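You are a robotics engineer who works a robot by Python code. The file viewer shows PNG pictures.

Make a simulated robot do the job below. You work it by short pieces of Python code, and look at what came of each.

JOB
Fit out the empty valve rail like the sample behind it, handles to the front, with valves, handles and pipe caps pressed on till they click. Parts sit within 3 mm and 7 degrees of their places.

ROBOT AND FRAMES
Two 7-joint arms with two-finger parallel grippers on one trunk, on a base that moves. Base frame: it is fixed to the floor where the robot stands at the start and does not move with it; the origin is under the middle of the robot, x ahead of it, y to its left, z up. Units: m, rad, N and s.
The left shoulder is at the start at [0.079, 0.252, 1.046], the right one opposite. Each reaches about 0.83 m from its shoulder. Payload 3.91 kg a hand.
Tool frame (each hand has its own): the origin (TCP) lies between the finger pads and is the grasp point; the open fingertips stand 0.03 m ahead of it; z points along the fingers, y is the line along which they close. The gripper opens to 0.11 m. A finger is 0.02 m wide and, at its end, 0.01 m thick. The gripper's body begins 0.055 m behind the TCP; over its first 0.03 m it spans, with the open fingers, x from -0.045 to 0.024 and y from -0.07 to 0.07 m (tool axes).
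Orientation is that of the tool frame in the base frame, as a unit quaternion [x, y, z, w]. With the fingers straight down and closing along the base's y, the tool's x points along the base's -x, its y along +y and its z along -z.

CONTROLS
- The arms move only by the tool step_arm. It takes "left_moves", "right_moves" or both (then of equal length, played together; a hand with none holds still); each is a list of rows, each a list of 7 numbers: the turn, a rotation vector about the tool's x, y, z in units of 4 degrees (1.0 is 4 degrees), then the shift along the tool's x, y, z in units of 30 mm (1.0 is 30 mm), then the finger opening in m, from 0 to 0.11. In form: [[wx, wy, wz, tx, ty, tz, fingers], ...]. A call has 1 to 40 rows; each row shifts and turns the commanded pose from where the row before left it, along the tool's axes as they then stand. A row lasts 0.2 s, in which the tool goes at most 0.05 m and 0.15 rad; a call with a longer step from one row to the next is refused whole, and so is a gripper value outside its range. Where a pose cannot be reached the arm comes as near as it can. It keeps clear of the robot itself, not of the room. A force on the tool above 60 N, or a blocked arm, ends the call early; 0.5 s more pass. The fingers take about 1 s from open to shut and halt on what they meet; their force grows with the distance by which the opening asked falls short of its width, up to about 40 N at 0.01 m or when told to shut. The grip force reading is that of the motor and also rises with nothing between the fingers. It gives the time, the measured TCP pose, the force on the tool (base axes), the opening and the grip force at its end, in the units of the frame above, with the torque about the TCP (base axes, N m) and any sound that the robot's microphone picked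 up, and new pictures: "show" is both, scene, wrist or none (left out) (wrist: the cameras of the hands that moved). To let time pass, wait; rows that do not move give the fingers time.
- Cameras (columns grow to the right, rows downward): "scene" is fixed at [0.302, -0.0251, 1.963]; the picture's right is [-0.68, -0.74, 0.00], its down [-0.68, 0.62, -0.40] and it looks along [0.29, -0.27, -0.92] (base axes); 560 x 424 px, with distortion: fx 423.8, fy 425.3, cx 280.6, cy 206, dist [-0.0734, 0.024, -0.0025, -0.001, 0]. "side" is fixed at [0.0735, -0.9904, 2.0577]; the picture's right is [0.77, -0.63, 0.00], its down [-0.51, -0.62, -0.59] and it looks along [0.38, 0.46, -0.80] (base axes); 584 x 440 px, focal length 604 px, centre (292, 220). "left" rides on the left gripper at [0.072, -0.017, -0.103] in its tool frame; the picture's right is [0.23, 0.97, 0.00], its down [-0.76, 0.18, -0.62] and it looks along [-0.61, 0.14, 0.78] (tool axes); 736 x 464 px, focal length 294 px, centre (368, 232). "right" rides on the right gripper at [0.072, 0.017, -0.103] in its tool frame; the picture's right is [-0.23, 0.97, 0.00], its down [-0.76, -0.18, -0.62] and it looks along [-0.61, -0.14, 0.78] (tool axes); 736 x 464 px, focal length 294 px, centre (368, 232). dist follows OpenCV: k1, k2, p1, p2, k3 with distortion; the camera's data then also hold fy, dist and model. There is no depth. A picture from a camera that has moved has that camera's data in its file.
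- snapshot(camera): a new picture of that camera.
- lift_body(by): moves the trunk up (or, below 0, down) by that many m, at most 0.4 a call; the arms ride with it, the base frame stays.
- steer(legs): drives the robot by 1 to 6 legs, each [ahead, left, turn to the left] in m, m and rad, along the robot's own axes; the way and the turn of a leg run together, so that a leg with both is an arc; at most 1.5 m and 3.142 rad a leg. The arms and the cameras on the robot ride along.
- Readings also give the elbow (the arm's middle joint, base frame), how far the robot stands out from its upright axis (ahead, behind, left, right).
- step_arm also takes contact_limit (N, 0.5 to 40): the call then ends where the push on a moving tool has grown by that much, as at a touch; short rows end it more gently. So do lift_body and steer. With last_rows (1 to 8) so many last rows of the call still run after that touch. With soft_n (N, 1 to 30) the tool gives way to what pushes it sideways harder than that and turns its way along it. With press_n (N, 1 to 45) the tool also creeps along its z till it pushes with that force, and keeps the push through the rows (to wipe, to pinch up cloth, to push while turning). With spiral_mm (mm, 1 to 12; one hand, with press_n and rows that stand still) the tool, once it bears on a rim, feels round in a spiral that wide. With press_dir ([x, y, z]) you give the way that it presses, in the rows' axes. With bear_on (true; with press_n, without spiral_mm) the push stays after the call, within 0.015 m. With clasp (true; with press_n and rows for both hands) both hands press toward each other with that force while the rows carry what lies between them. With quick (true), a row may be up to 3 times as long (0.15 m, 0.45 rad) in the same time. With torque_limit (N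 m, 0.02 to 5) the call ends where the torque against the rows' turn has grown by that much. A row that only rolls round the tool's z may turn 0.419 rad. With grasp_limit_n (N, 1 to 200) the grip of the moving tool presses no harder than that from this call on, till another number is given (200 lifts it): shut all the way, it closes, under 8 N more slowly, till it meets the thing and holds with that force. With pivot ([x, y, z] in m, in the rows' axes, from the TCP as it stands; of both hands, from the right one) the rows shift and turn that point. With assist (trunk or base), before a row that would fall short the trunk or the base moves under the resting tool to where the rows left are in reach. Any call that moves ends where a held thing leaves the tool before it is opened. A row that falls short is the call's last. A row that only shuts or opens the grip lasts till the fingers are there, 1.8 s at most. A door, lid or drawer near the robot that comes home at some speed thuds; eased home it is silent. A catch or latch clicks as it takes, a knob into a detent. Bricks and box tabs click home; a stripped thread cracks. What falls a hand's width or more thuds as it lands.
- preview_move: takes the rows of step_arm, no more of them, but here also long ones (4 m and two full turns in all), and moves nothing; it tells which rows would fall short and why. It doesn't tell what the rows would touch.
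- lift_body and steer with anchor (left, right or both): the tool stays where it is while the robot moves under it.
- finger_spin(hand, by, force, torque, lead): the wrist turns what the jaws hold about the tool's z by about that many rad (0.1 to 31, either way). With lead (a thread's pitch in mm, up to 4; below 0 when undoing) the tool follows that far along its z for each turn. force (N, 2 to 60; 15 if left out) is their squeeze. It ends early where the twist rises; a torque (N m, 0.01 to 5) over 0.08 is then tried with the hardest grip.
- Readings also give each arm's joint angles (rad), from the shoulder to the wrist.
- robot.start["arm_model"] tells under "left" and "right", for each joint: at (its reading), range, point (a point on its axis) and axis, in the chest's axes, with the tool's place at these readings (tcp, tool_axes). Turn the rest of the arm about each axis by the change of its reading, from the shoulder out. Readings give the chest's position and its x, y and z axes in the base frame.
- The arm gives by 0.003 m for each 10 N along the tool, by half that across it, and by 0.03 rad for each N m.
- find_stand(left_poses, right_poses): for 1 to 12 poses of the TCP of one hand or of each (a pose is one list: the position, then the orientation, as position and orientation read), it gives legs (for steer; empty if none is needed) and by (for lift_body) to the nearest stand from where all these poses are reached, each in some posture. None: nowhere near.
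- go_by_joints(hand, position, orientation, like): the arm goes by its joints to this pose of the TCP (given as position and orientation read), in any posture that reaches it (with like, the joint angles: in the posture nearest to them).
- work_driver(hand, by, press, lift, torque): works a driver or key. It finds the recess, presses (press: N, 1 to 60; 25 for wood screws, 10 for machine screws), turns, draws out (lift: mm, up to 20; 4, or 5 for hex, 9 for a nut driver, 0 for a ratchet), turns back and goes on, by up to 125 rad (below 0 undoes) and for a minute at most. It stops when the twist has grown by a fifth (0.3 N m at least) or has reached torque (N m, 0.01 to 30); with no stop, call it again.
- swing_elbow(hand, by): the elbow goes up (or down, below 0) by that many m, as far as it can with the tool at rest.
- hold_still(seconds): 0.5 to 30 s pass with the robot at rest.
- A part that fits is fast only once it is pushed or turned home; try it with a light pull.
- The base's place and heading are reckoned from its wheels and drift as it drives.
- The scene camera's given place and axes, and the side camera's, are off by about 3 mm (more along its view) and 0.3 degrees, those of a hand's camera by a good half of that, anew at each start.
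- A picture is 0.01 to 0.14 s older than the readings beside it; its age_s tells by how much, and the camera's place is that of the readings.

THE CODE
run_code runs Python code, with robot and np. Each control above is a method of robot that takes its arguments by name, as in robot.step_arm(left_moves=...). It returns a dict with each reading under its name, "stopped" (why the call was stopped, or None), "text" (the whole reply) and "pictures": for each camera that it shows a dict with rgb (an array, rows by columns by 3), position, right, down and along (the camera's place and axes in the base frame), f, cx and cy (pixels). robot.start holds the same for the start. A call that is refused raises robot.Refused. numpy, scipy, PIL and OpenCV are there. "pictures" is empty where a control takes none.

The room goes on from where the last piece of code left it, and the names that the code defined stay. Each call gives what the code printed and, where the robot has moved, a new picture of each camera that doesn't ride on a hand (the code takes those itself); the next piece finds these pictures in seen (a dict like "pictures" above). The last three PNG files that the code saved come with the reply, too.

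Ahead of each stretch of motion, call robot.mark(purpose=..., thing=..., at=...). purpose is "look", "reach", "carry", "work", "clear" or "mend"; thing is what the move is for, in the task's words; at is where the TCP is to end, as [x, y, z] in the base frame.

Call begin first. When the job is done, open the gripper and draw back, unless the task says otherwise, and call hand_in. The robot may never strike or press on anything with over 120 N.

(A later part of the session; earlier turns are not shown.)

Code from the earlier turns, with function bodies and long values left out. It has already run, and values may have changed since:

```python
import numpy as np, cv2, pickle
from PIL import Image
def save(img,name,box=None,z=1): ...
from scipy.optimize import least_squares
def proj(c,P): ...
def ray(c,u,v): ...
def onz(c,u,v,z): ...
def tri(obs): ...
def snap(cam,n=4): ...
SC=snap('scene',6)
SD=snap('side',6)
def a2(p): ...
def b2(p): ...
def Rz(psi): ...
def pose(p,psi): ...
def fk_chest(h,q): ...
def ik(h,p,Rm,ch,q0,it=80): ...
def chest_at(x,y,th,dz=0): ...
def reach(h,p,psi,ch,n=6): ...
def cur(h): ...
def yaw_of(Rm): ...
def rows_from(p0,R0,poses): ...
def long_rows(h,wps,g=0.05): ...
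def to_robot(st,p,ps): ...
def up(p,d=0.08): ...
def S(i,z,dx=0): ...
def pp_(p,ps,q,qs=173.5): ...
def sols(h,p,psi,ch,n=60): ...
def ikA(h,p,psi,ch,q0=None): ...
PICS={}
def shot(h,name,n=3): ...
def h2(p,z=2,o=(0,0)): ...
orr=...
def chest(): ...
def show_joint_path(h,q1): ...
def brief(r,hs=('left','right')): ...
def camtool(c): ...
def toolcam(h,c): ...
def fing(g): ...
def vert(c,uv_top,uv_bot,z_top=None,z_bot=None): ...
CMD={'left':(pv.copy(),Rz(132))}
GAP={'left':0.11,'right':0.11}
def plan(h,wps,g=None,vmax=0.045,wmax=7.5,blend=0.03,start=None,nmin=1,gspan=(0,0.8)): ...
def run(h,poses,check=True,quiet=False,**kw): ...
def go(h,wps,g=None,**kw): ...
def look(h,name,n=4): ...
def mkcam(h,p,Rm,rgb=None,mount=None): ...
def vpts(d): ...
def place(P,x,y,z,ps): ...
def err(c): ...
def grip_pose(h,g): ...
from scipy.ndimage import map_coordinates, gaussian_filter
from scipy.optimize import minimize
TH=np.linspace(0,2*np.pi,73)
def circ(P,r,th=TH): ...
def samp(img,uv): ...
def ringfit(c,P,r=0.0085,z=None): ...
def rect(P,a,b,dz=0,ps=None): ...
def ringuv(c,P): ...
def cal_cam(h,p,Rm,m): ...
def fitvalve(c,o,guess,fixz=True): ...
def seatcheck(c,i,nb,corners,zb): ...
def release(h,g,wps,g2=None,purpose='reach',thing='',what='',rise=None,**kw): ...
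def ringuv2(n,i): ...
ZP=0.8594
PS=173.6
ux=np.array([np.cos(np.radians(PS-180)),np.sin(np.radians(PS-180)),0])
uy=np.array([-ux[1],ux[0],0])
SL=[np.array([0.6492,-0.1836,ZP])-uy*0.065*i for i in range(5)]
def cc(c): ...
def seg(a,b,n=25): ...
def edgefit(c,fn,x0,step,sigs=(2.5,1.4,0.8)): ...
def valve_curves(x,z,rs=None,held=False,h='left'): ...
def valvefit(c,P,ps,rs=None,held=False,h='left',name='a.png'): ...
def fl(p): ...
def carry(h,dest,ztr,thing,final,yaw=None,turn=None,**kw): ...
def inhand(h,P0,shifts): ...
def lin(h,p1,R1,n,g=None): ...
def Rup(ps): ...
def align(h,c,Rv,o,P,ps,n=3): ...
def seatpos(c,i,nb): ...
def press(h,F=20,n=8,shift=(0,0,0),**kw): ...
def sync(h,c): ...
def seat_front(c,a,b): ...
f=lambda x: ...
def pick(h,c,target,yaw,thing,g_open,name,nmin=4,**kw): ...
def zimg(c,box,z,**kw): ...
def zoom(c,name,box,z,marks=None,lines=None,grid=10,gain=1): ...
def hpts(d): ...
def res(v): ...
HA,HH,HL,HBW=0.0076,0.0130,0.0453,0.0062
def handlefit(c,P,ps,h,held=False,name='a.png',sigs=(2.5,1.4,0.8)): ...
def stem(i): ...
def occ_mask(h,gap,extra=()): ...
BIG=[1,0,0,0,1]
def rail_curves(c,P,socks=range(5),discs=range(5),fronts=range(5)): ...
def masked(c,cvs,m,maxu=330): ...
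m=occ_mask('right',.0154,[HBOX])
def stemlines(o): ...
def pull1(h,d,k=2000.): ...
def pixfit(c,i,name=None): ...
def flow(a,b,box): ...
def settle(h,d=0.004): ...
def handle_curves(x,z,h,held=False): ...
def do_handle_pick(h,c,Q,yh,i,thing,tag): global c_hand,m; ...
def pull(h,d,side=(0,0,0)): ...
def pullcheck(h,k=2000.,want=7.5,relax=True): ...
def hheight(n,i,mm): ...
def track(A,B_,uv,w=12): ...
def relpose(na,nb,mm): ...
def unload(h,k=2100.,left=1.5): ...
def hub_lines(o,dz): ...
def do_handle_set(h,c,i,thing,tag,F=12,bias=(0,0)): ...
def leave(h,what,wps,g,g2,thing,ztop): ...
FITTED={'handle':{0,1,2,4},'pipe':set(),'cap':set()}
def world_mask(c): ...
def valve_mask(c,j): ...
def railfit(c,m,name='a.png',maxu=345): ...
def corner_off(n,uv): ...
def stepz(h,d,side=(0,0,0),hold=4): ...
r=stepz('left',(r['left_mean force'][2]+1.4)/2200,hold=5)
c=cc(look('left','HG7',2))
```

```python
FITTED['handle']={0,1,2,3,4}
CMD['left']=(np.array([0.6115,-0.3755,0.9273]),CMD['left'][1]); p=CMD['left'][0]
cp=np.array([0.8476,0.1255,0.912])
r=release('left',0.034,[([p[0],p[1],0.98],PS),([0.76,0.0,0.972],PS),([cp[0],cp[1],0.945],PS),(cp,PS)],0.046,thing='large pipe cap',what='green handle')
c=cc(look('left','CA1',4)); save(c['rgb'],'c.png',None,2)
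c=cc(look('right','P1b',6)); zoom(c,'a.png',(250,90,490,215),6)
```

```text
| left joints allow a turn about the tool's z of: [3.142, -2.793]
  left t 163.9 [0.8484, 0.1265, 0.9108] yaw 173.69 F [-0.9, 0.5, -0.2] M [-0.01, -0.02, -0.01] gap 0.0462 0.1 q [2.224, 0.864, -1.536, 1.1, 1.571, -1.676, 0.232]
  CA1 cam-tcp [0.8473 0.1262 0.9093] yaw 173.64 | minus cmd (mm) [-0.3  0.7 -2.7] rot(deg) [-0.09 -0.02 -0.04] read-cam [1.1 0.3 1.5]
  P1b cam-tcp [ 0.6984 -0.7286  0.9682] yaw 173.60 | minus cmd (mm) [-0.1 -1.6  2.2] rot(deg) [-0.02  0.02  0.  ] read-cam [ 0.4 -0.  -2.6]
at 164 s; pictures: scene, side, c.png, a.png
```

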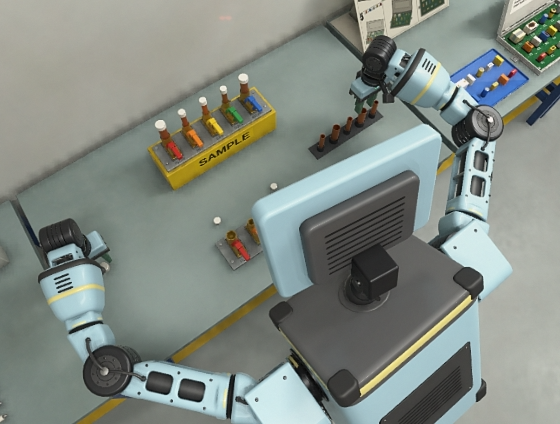

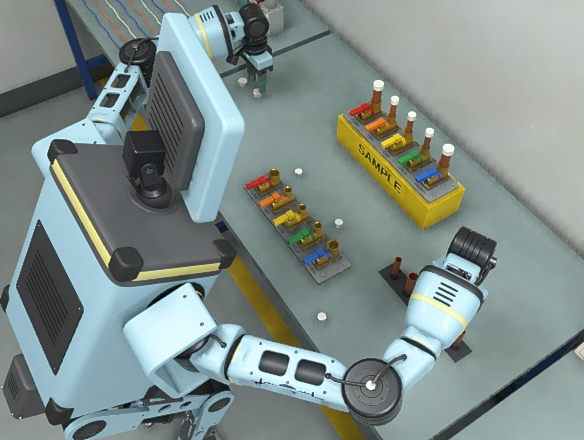

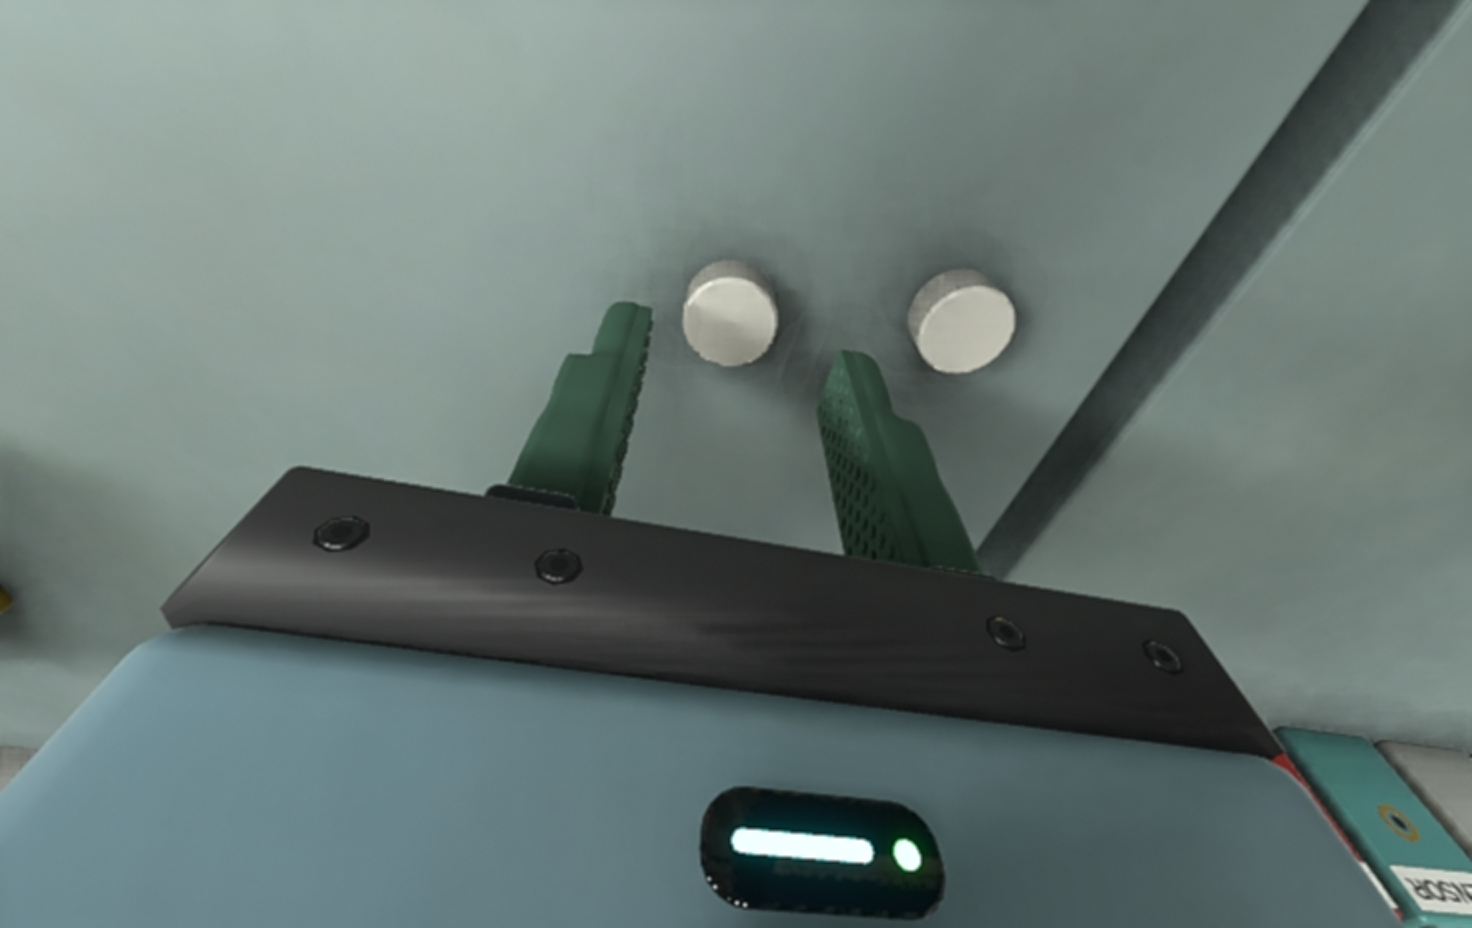

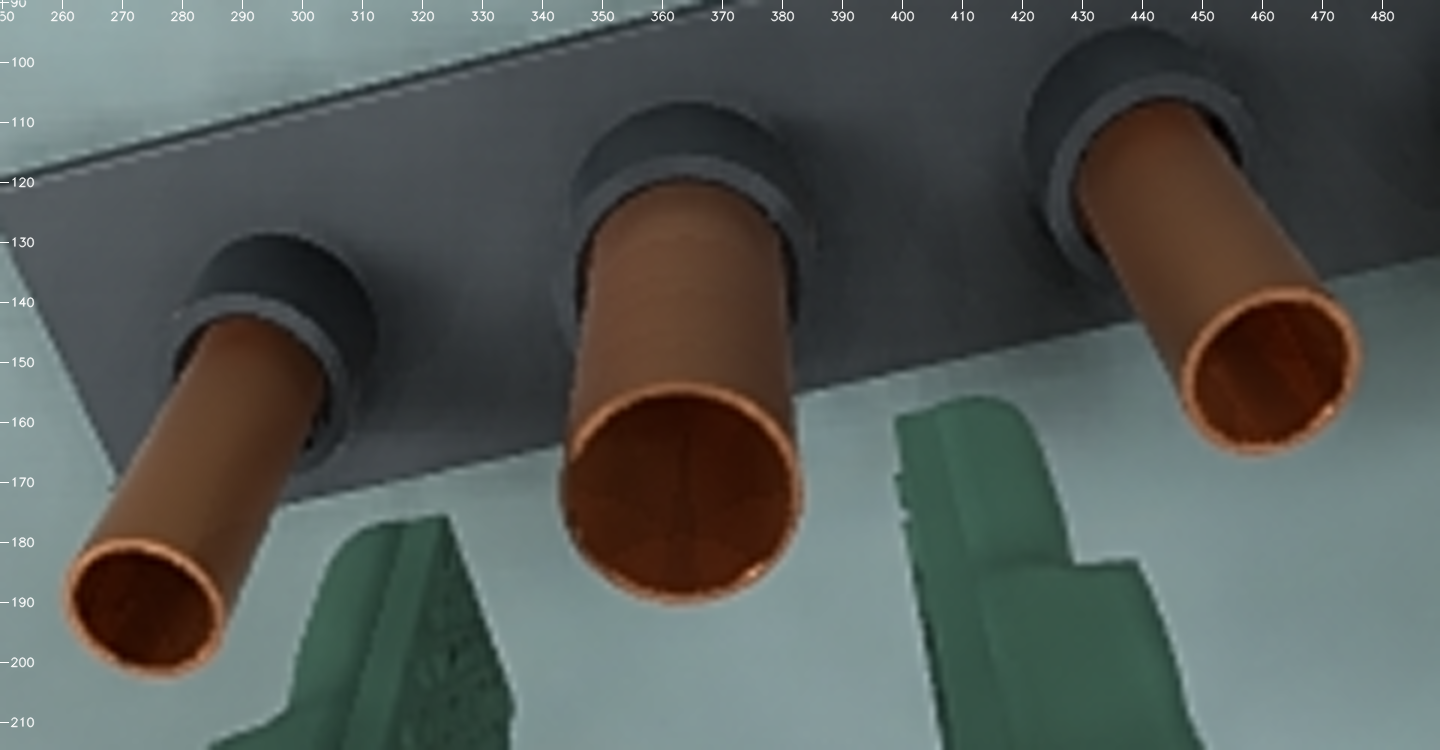

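```python
def ridgefit(c,P,r,freez=False,freer=False,th=TH,ch=0,sigs=(2.0,1.0,0.6)):
    g=c['rgb'][...,ch].astype(float); x=np.zeros(3)
    def mk(v): return circ([P[0]+v[0]/1000,P[1]+v[1]/1000,P[2]+(v[2]/1000 if freez else 0)],r+(v[2]/1000 if freer else 0),th)
    for sg in sigs:
        gg=gaussian_filter(g,sg)-gaussian_filter(g,sg*2.2)
        f=lambda v:-samp(gg,proj(c,mk(v))).mean()+(0 if (freez or freer) else v[2]**2)
        r_=minimize(f,x,method='Nelder-Mead',options=dict(initial_simplex=x+np.r_[np.zeros((1,3)),np.eye(3)*sg*.4],xatol=.01)); x=r_.x
    return np.array([P[0]+x[0]/1000,P[1]+x[1]/1000,P[2]+(x[2]/1000 if freez else 0)]),r+(x[2]/1000 if freer else 0),-r_.fun
c=cc(PICS['P1b']); PT={}
for k,uv,rr in [(5,(273.7,191),.007),(4,(363.1,171.8),.0105),(3,(461.6,151.5),.007),(2,(570.5,127),.0105),(1,(690.3,102.3),.007)]:
    P,r2,sc_=ridgefit(c,onz(c,*uv,0.922),rr,freer=True); PT[k]=P; print(k,P,round(r2*1000,2),round(sc_,1))
print([np.linalg.norm(PT[k]-PT[k+1]).round(4) for k in (1,2,3,4)])
cr=cc(PICS['R0'])
for k in range(1,6): print(k,*tri([(c,*proj(c,PT[k])[0]),(cr,*h2(orr['p%d'%k]))]))
cb=cc(PICS['HG3']); print(tri([(c,*proj(c,PT[2])[0]),(cb,20+62/2.1,10+617/2.1)]),tri([(c,*proj(c,PT[1])[0]),(cb,20+62/2.1,10+617/2.1)]))
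```

```text
5 [ 0.693  -0.7825  0.922 ] 7.1 18.0
4 [ 0.6995 -0.7303  0.922 ] 11.14 10.5
3 [ 0.7049 -0.6775  0.922 ] 7.03 15.6
2 [ 0.7108 -0.6251  0.922 ] 10.53 15.7
1 [ 0.7168 -0.5728  0.922 ] 6.94 15.1
[np.float64(0.0527), np.float64(0.0527), np.float64(0.0531), np.float64(0.0526)]
1 [ 0.7156 -0.5748  0.9248] [array([0.7, 0.7]), array([-0.2, -0.2])]
2 [ 0.7105 -0.6255  0.9236] [array([1. , 0.7]), array([-0.3, -0.3])]
3 [ 0.7039 -0.6776  0.9243] [array([0.5, 0.2]), array([-0.2, -0.1])]
4 [ 0.6983 -0.7293  0.9244] [array([ 0.9, -0.3]), array([-0.3,  0.1])]
5 [ 0.691  -0.7796  0.926 ] [array([ 0.8, -0.9]), array([-0.2,  0.3])]
(array([ 0.7349, -0.606 ,  0.8984]), [array([10.8, 13.8]), array([ -3.8, -13.3])]) (array([ 0.7157, -0.574 ,  0.923 ]), [array([-0.6, -0.8]), array([0.1, 0.7])])
at 164 s; pictures: none, as the robot has not moved
```

```python
ZPT=0.9238
PT={k:ridgefit(c,onz(c,*proj(c,PT[k])[0],ZPT),.0104 if k in(2,4) else .0069)[0] for k in PT}; print(PT)
def sock(i): return SL[i]+ux*0.018+[0,0,0.046]
sync('right',c); c_hand='right'
c=pick('right',c,[PT[4][0],PT[4][1],0.930],PS,'large pipe','P2'and 0.034,'P2')
Pt,_,sc_=ridgefit(c,np.r_[c['p'][:2],ZPT],.0104,th=np.r_[np.linspace(2.2,4.0,20),np.linspace(-.9,.5,14)]); top=c['R'].T@(Pt-c['p']); print('top in tool',top*1000,sc_)
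zoom(c,'b.png',(310,100,420,270),5,lines=[circ(Pt,.0104)])
d=sock(0)-Rz(PS)@np.array([top[0],0,top[2]+0.070])
carry('right',d+[0,0,0.007],1.014,'large pipe',d-[0,0,.025])
c=cc(look('right','P3',4)); save(c['rgb'],'c.png',None,2); zoom(c,'a.png',(310,90,420,270),6)
```

```text
{5: array([ 0.6922, -0.7815,  0.9238]), 4: array([ 0.698 , -0.7297,  0.9238]), 3: array([ 0.704 , -0.6778,  0.9238]), 2: array([ 0.7098, -0.6261,  0.9238]), 1: array([ 0.7157, -0.5743,  0.9238])}
  | right joints allow a turn about the tool's z of: [2.443, -3.316]
  right t 165.6 [0.6984, -0.729, 0.9291] yaw 173.69 F [0.4, -0.1, 1.1] M [0.01, 0.04, -0.01] gap 0.0203 39.8 q [2.258, 1.03, -1.52, 1.454, 1.613, -1.723, 0.433]
  P2 cam-tcp [ 0.6981 -0.7291  0.9304] yaw 173.50 | minus cmd (mm) [0.1 0.6 0.4] rot(deg) [-0.1   0.04  0.1 ] read-cam [ 0.3  0.1 -1.3]
top in tool [-0.0532 -0.0689  5.9605] 5.674127887504432
  | right joints allow a turn about the tool's z of: [1.745, -4.363]
  right t 169.4 [0.6668, -0.1833, 0.9859] yaw 173.69 F [0.1, -0.1, -1.1] M [0.03, -0.01, 0.02] gap 0.0203 39.9 q [2.414, -0.133, -1.51, 1.244, 1.813, -1.677, 1.401]
  P3 cam-tcp [ 0.6676 -0.1825  0.9869] yaw 173.52 | minus cmd (mm) [ 0.6  3.1 -1.4] rot(deg) [-0.07 -0.11  0.08] read-cam [-0.8 -0.8 -1. ]
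at 169 s; pictures: scene, side, b.png, c.png, a.png
```

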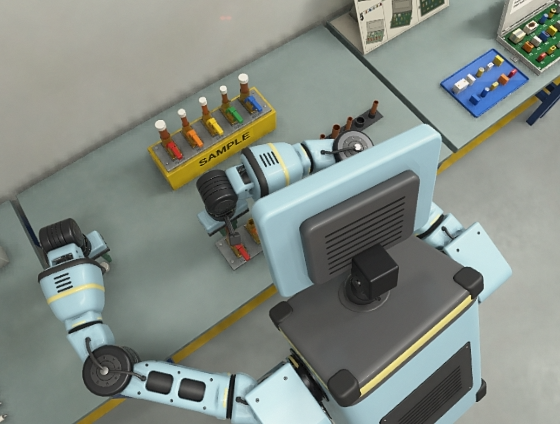

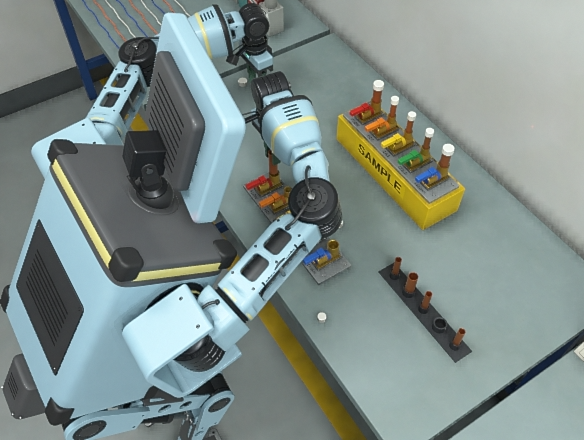

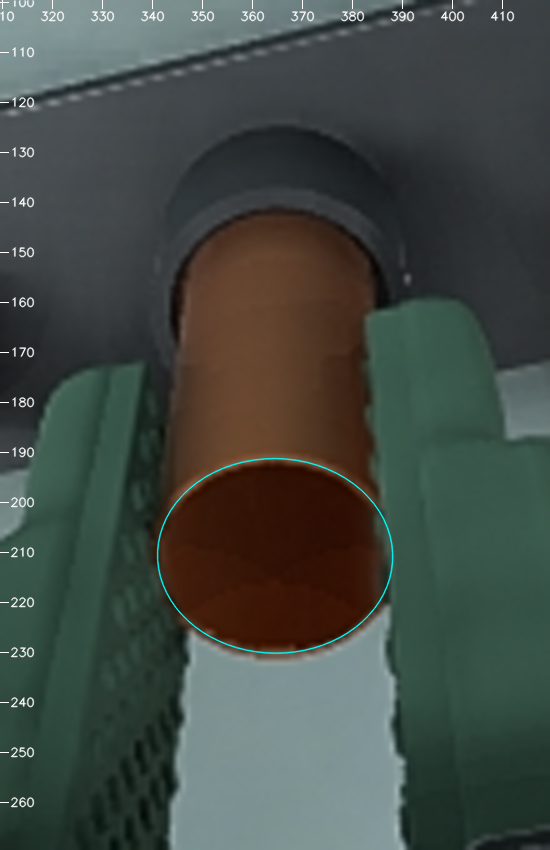

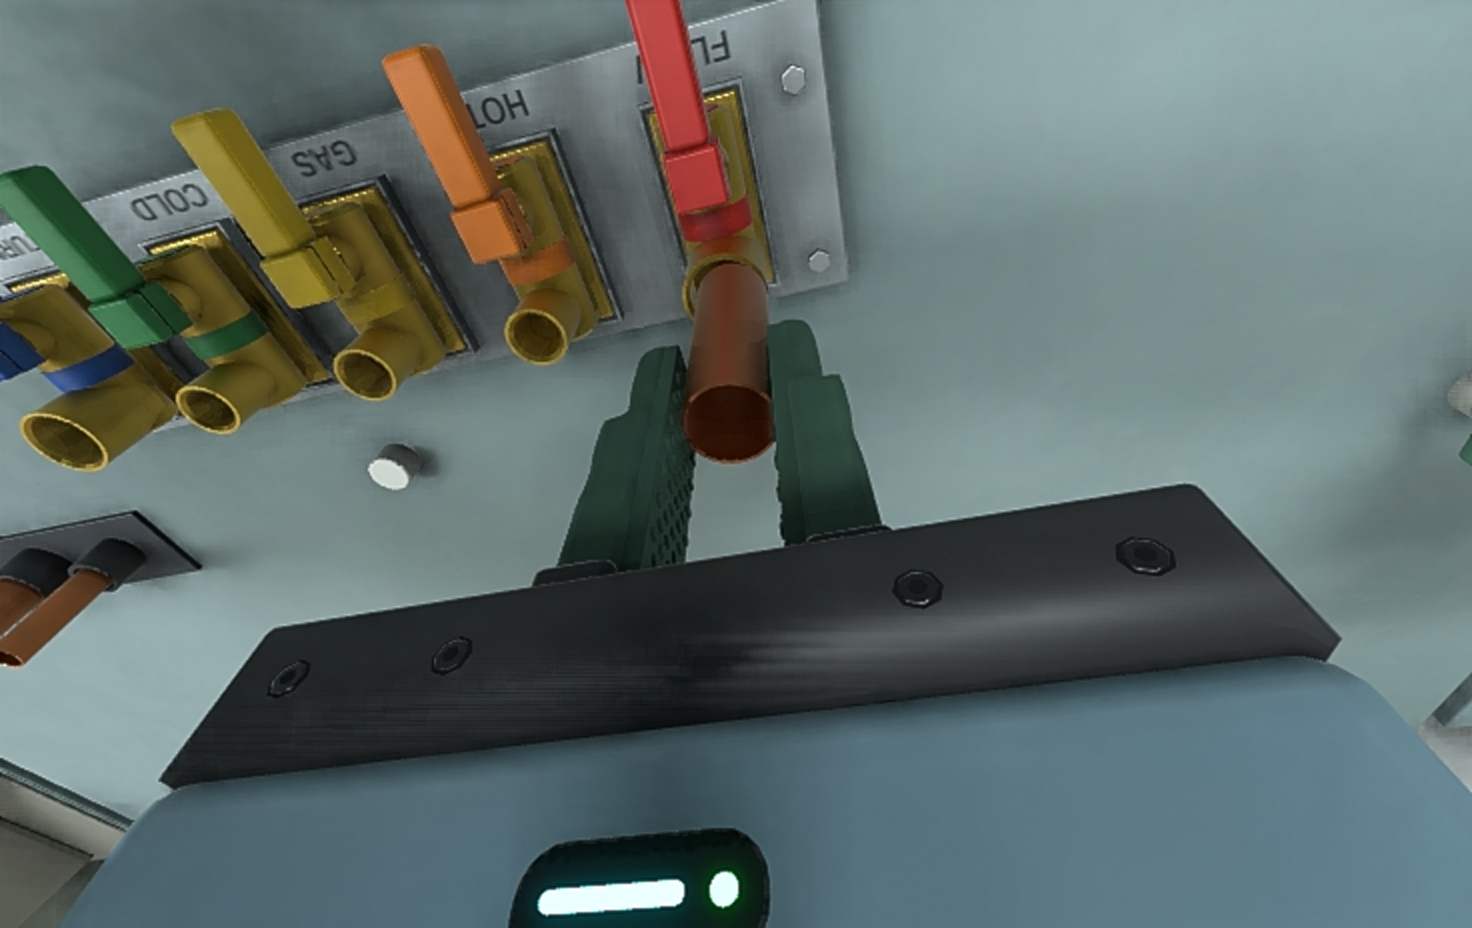

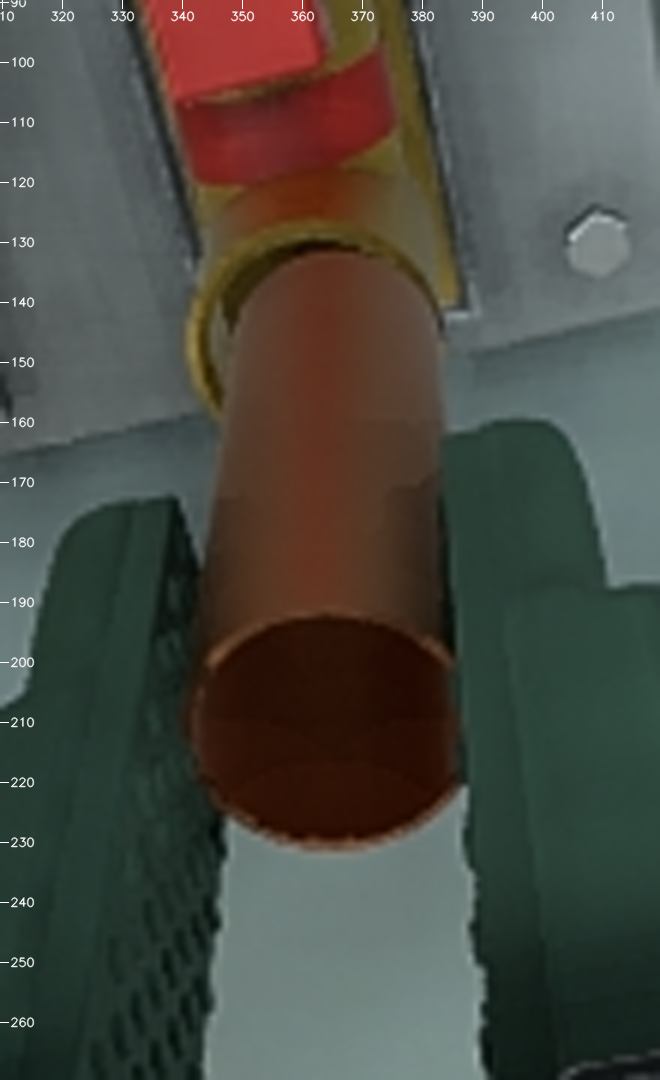

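```python
def arcfit(c,P,r,a0,a1,sigs=(1.5,1.0,.7)):
    th=np.radians(np.linspace(a0,a1,40)); x,sc_=edgefit(c,lambda x:[circ([x[0],x[1],P[2]],r,th)],P[:2],[.0006,.0006],sigs); return np.r_[x,P[2]],circ([x[0],x[1],P[2]],r,th)
def ptsfit(c,uvs,z,r):
    Q=np.array([onz(c,*uv,z) for uv in uvs]); f=lambda x:np.linalg.norm(Q[:,:2]-x,axis=1)-r
    r_=least_squares(f,Q[:,:2].mean(0)+[r*.6,0]); return np.r_[r_.x,z],(r_.fun*1000).round(2)
PBOX=lambda r:(-r,r,-r,r,0.0,0.078)
m=occ_mask('right',.0203,[PBOX(.011)]); dS=railfit(c,m,'b.png')
pb=c['p']+c['R']@[top[0],0,top[2]+0.070]; print('pipe bottom predicted',pb,'socket by rail',sock(0)+dS)
pb2,l1=arcfit(c,pb,.011,115,235); print('pipe bottom by arc',pb2)
print('manual',ptsfit(c,[(348.3,143),(353,136),(358,132.8),(365,131.3),(372,132.5),(378,136.3),(382.3,143)],pb[2],.011))
sk,res_=ptsfit(c,[(340.3,147),(342.3,139),(348,131.3),(355,127.5),(363,126.3),(372,128.5),(379,134),(343,156)],0.9054+dS[2],.0139); print('socket manual',sk,res_)
zoom(c,'a.png',(330,115,395,170),14,grid=5,lines=[l1,circ(sock(0)+dS,.0139)])
```

```text
rail shift ux,uy,z (mm) [-0.81  0.27  1.04] score 5.21
pipe bottom predicted [ 0.6674 -0.1828  0.9104] socket by rail [ 0.6663 -0.1852  0.9064]
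pipe bottom by arc [ 0.6677 -0.183   0.9104]
manual (array([ 0.6674, -0.1831,  0.9104]), array([ 0.2 ,  0.01, -0.06, -0.08, -0.02,  0.05,  0.15]))
socket manual [ 0.668  -0.1854  0.9064] [ 0.21 -0.05 -0.02 -0.07 -0.01  0.05  0.02 -0.1 ]
at 169 s; pictures: b.png, a.png
```

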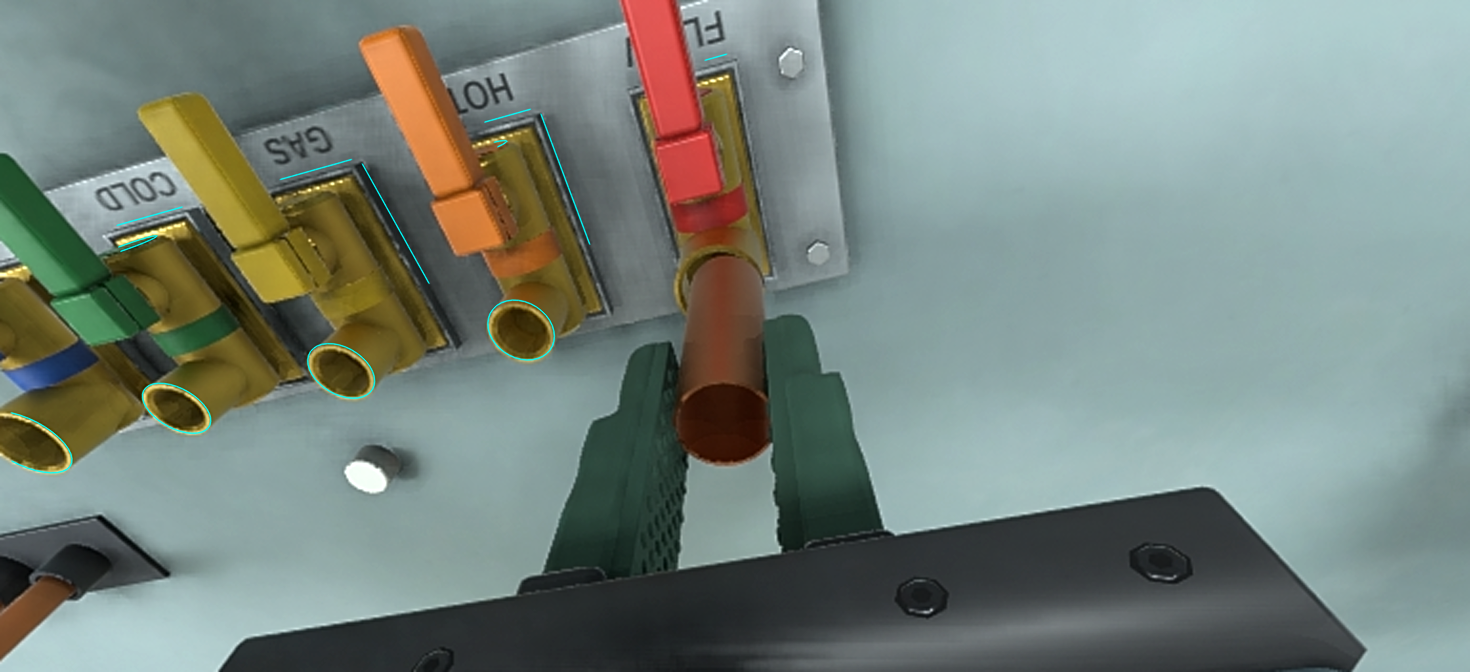

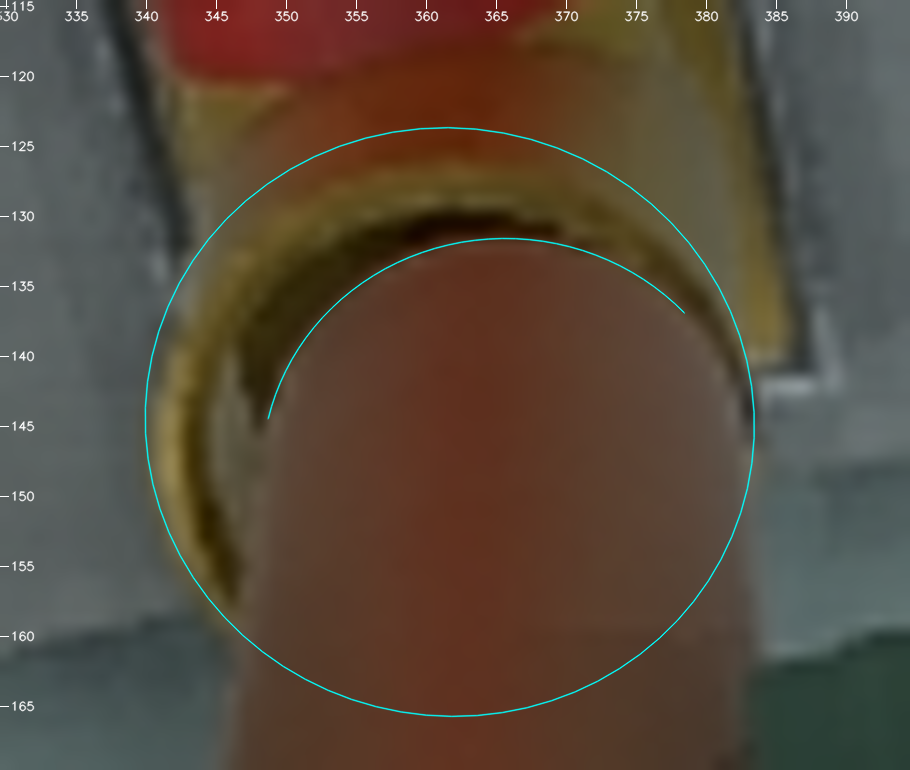

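```python
def insert(h,e,depth,limit=6):
    r=go(h,[(CMD[h][0]+e,yaw_of(CMD[h][1]))],nmin=2,quiet=True)
    p,Rm=CMD[h]; zs=np.r_[np.arange(0.004,depth-0.007,0.005),np.arange(depth-0.006,depth+0.0061,0.002)]
    r=run(h,[(p-[0,0,z],Rm,GAP[h]) for z in zs],contact_limit=limit)
    CMD[h]=(np.r_[p[:2],r[h+'_position'][2]],Rm); return r
r=insert('right',np.array([-0.0001,-0.0023,-0.001]),0.028)
c=cc(look('right','P4',3)); zoom(c,'a.png',(310,90,420,270),5)
```

```text
STOPPED: stopped in row 7 (right hand): the force on the tool changed by as much as was asked; the commanded pose now lies on the row's line, as far along as the tool got
  | right joints allow a turn about the tool's z of: [1.571, -4.363] / heard: snap / stopped in row 7 (right hand): the force on the tool changed by as much as was asked; the commanded pose now lies on the row's line, as far along as the tool got
  right t 172.0 [0.667, -0.1871, 0.9658] yaw 173.81 F [1.5, 0.9, 0.4] M [0.06, -0.07, -0.01] gap 0.0203 40.1 q [2.377, -0.113, -1.524, 1.285, 1.784, -1.651, 1.417]
  P4 cam-tcp [ 0.6673 -0.1872  0.9681] yaw 173.59 | minus cmd (mm) [0.4 0.7 2.3] rot(deg) [-0.1  -0.01  0.01] read-cam [-0.3  0.1 -2.3]
at 172 s; pictures: scene, side, a.png
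```

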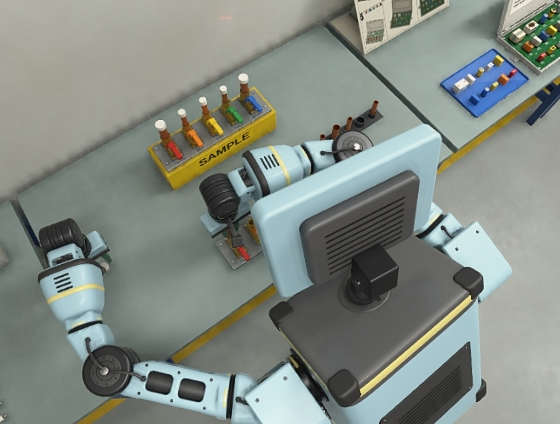

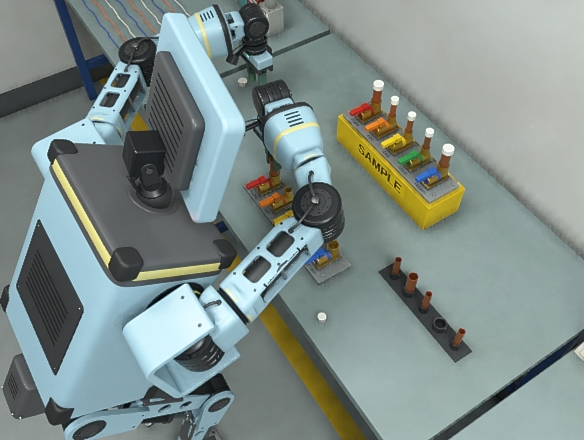

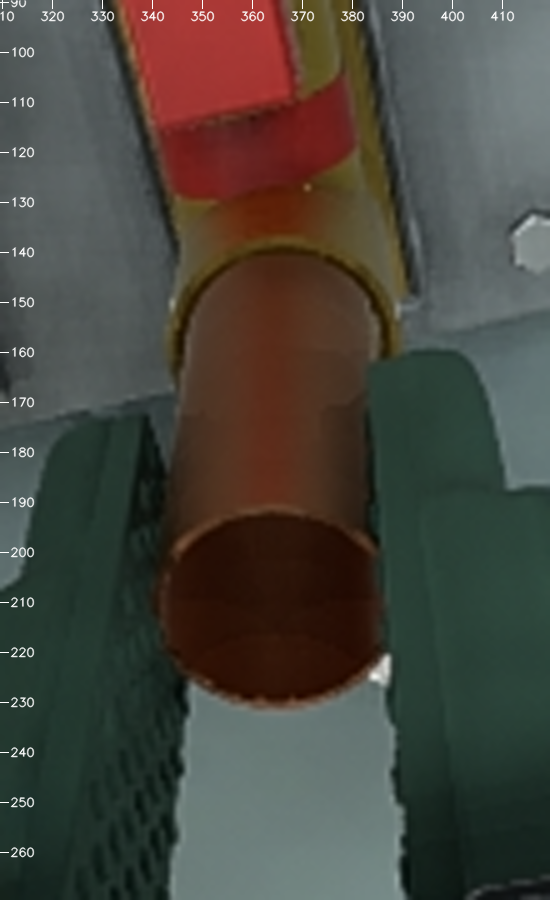

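```python
def sample_model(o):
    L_=[]
    for i in range(5):
        q=o-uy*0.065*i
        L_+=[place(rect((.017,0,.0462),HA,HA,0,0),*q,PS),place(rect((.0435,0,.0455),.019,HBW,0,0),*q,PS)]
    return L_
res_=[]
S0=np.array([0.9773,-0.2203,0])-ux*0.018
def cost_fn(x):
    return [np.concatenate([seg(a,b,8) for a,b in zip(k[:-1],k[1:])])[j*8:(j+1)*8] for k in sample_model(np.array(x)) for j in range(4)]
best=[]
for z in np.arange(0.936,0.962,0.002):
    o=np.r_[S0[:2],z]; sc_=0
    for cam_ in (SC,SD):
        img=cam_['rgb'].astype(float); gx=[gaussian_filter(img[...,k],.7,order=(0,1)) for k in range(3)]; gy=[gaussian_filter(img[...,k],.7,order=(1,0)) for k in range(3)]
        for cv in cost_fn(o):
            uv=proj(cam_,cv); t=np.gradient(uv,axis=0); t/=np.linalg.norm(t,axis=1)[:,None]
            sc_+=np.sqrt(np.sqrt(sum((samp(gx[k],uv)*t[:,1]-samp(gy[k],uv)*t[:,0])**2 for k in range(3)))).sum()
    best.append((round(z,3),round(sc_)))
print(best); zb=max(best,key=lambda t:t[1])[0]; o=np.r_[S0[:2],zb]
caps=[circ(o-uy*.065*i+ux*.018+[0,0,1.0475-zb],.014 if BIG[i] else .0105) for i in range(5)]
socks=[circ(o-uy*.065*i+ux*.018+[0,0,.047],.0139 if BIG[i] else .0104) for i in range(5)]
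zoom(SD,'a.png',(340,70,475,200),8,grid=0,lines=sample_model(o)+caps+socks+[rect(o-uy*.065*i,.035,.0177) for i in range(5)])
zoom(SC,'b.png',(145,65,280,180),8,grid=0,lines=sample_model(o)+caps+socks+[rect(o-uy*.065*i,.035,.0177) for i in range(5)])
print('cap top above plate',1.0475-zb)
```

```text
[(np.float64(0.936), 2497), (np.float64(0.938), 2619), (np.float64(0.94), 2717), (np.float64(0.942), 2791), (np.float64(0.944), 2887), (np.float64(0.946), 2976), (np.float64(0.948), 3008), (np.float64(0.95), 2903), (np.float64(0.952), 2604), (np.float64(0.954), 2232), (np.float64(0.956), 2006), (np.float64(0.958), 1931), (np.float64(0.96), 1932)]
cap top above plate 0.09950000000000014
at 172 s; pictures: a.png, b.png
```

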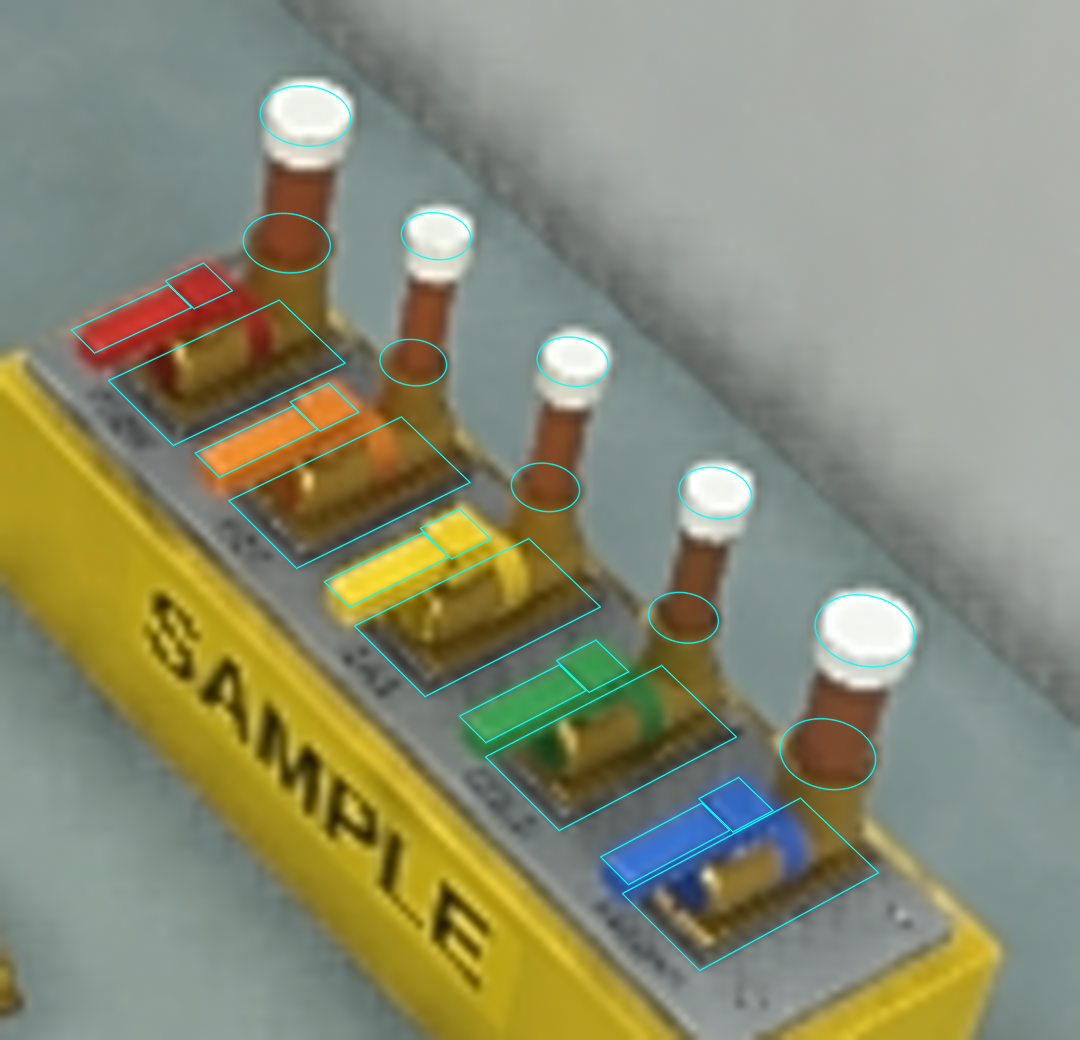

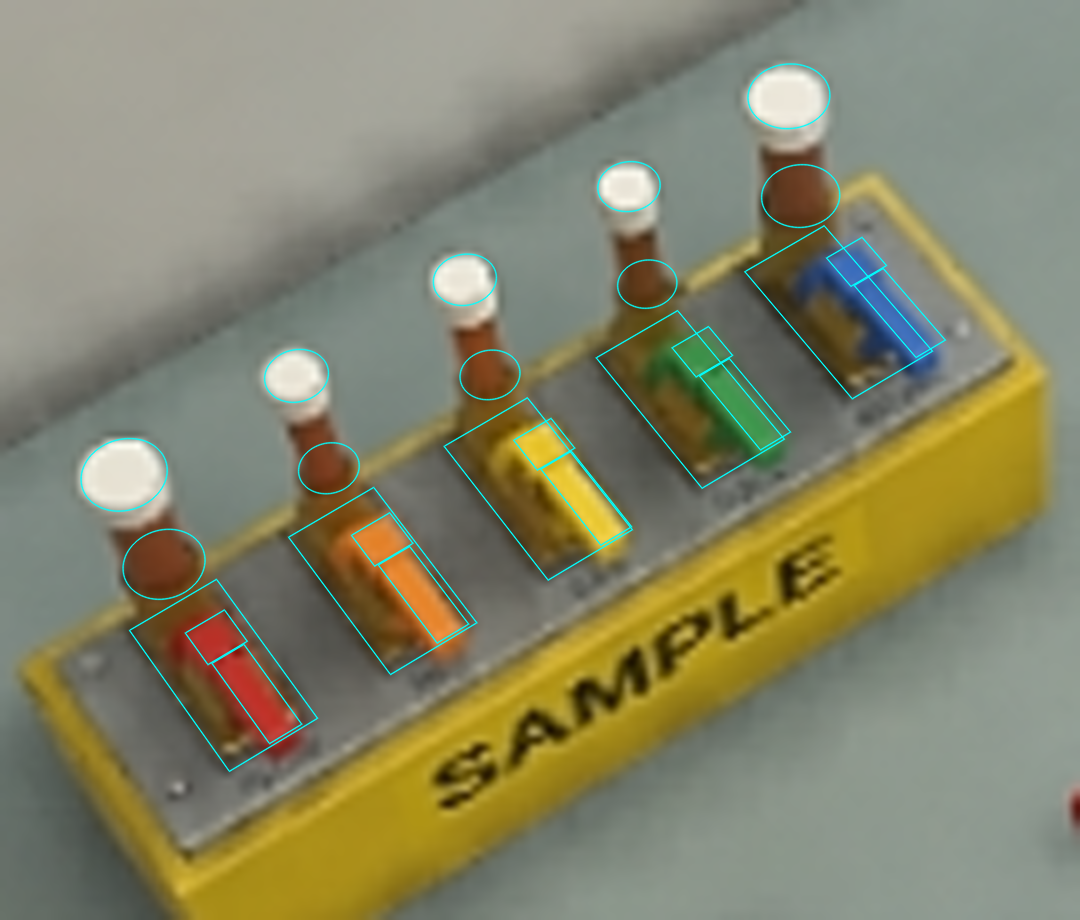

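```python
robot.mark(purpose='work',thing='large pipe',at=[0.667,-0.186,0.966])
r=stepz('right',-0.0045,(0.0002,0.0002,0),hold=2)
c=cc(look('right','P5',3)); relpose('P4','P5',m);
Image.fromarray(np.hstack([zimg(PICS[n],(325,90,405,240),5,gain=1.3) for n in ('P4','P5')])).save('a.png')
```

```text
t 172.9 cmd 0.9613 z 0.9657 meanF [0.39, -0.08, 8.94] M [-0.01, -0.01, -0.01] None
  P5 cam-tcp [ 0.6672 -0.1872  0.968 ] yaw 173.58 | minus cmd (mm) [0.1 0.5 6.7] rot(deg) [-0.11 -0.09  0.02] read-cam [-0.3  0.1 -2.3]
  rail shift ux,uy,z (mm) [-0.16 -0.68  1.72] score 4.95
   P4 -> P5 23 pts; fingertip point moved ux,uy,z [-0.1   0.05 -0.08] rot [-0.02 -0.11 -0.02] rms 0.14
at 173 s; pictures: scene, side, a.png
```

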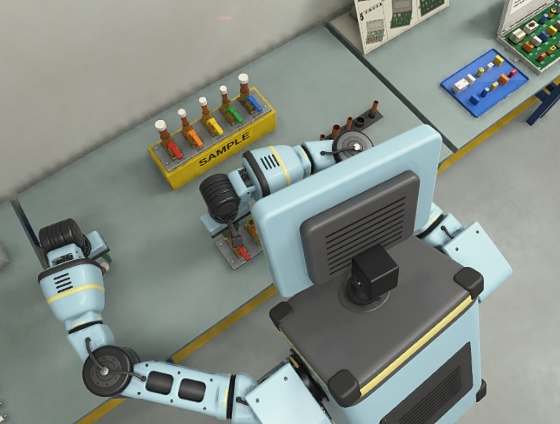

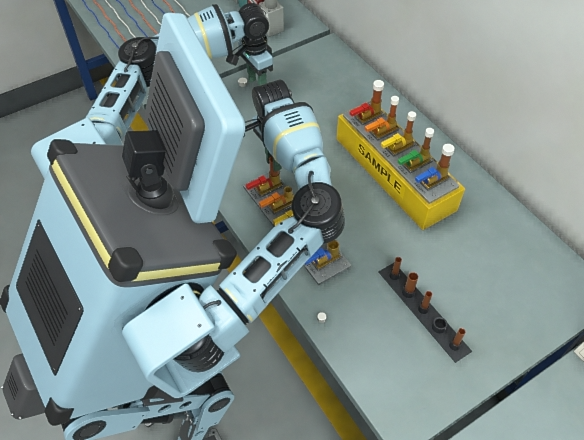

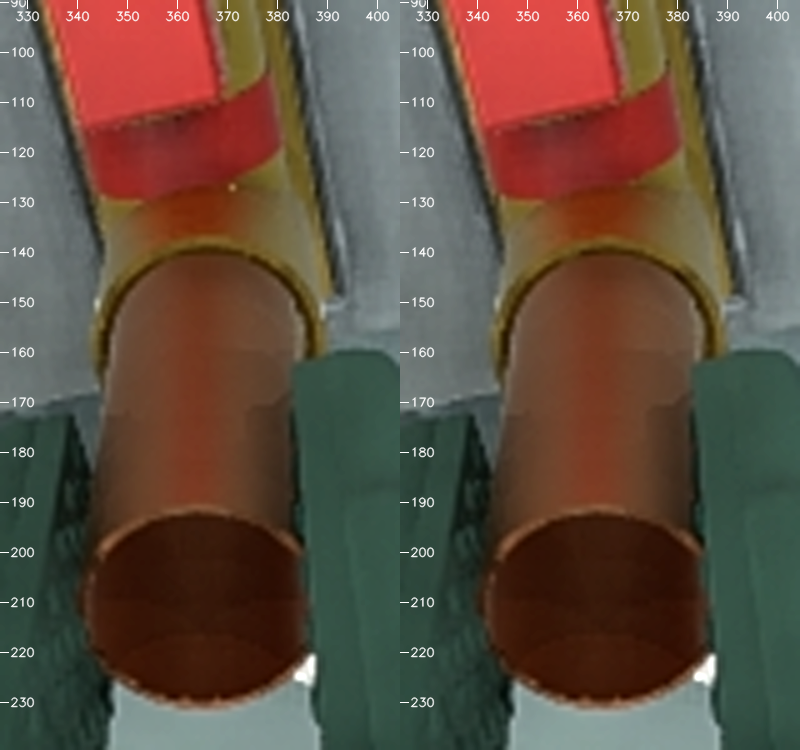

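```python
r=stepz('right',0.0053,hold=3)
c=cc(look('right','P6',2)); relpose('P5','P6',m)
if not r.get('heard') and r['right_mean force'][2]<-1.2:
    FITTED['pipe'].add(0); CMD['right']=(c['p']+[0,0,.001],CMD['right'][1]); p=CMD['right'][0]; t=PT[1]
    r=release('right',0.034,[([p[0],p[1],1.025],PS),([t[0],t[1],0.995],PS),([t[0],t[1],0.964],PS)],0.030,thing='small pipe',what='large pipe')
    c=cc(look('right','Q1',4)); Pt,_,sc_=ridgefit(c,PT[1],.0069); print(Pt,sc_); zoom(c,'a.png',(300,90,430,230),5,lines=[circ(Pt,.0069)])
```

```text
t 174.0 cmd 0.9666 z 0.9671 meanF [0.21, 0.1, -0.49] M [-0.02, -0.02, -0.01] None
  P6 cam-tcp [ 0.6677 -0.1859  0.9669] yaw 173.50 | minus cmd (mm) [0.5 1.8 0.3] rot(deg) [-0.11 -0.01  0.1 ] read-cam [-1.  -1.4  0.2]
  rail shift ux,uy,z (mm) [-0.68 -0.47  1.86] score 4.92
   P5 -> P6 21 pts; fingertip point moved ux,uy,z [0.03 0.05 0.89] rot [-0.03  0.13  0.04] rms 0.12
at 174 s; pictures: scene, side
```

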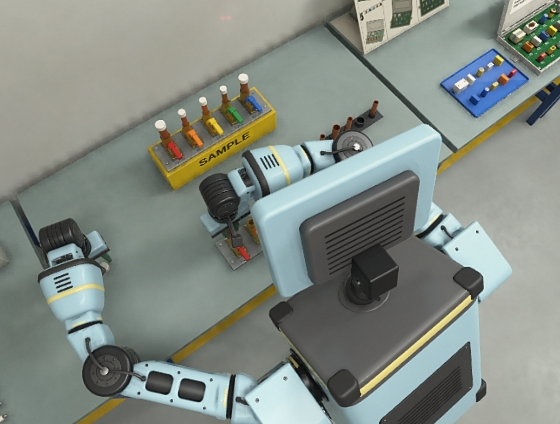

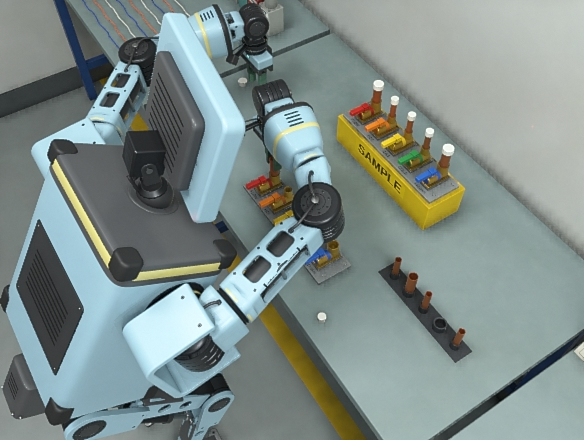

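```python
p,Rm=CMD['right']; r=run('right',[(p-[0,0,.002],Rm,0.0)],check=False)
FITTED['pipe'].add(0); CMD['right']=(np.array([0.6672,-0.1866,0.9655]),CMD['right'][1]); p=CMD['right'][0]; t=PT[1]
r=release('right',0.034,[([p[0],p[1],1.03],PS),([t[0],t[1],0.995],PS),([t[0],t[1],0.964],PS)],0.030,thing='small pipe',what='large pipe')
c=cc(look('right','Q1',4)); Pt,_,sc_=ridgefit(c,PT[1],.0069); print(Pt,sc_); zoom(c,'a.png',(300,90,430,230),5,lines=[circ(Pt,.0069)])
```

```text
| right joints allow a turn about the tool's z of: [1.571, -4.363]
  right t 174.4 [0.6667, -0.1864, 0.9657] yaw 173.69 F [0.3, -0.5, 2.5] M [-0.01, 0.0, -0.01] gap 0.0203 40.2 q [2.375, -0.115, -1.522, 1.283, 1.782, -1.653, 1.417]
  | right joints allow a turn about the tool's z of: [2.094, -3.665]
  right t 178.1 [0.7167, -0.5757, 0.9632] yaw 173.81 F [0.8, 0.3, -0.1] M [-0.04, 0.01, 0.0] gap 0.0307 0.1 q [2.3, 0.775, -1.484, 1.56, 1.682, -1.765, 0.803]
  Q1 cam-tcp [ 0.7164 -0.5764  0.9659] yaw 173.73 | minus cmd (mm) [ 0.6 -2.1  1.9] rot(deg) [-0.14 -0.02 -0.13] read-cam [ 0.3  0.7 -2.7]
[ 0.7161 -0.5742  0.9238] 6.2996456416381115
at 178 s; pictures: scene, side, a.png
```

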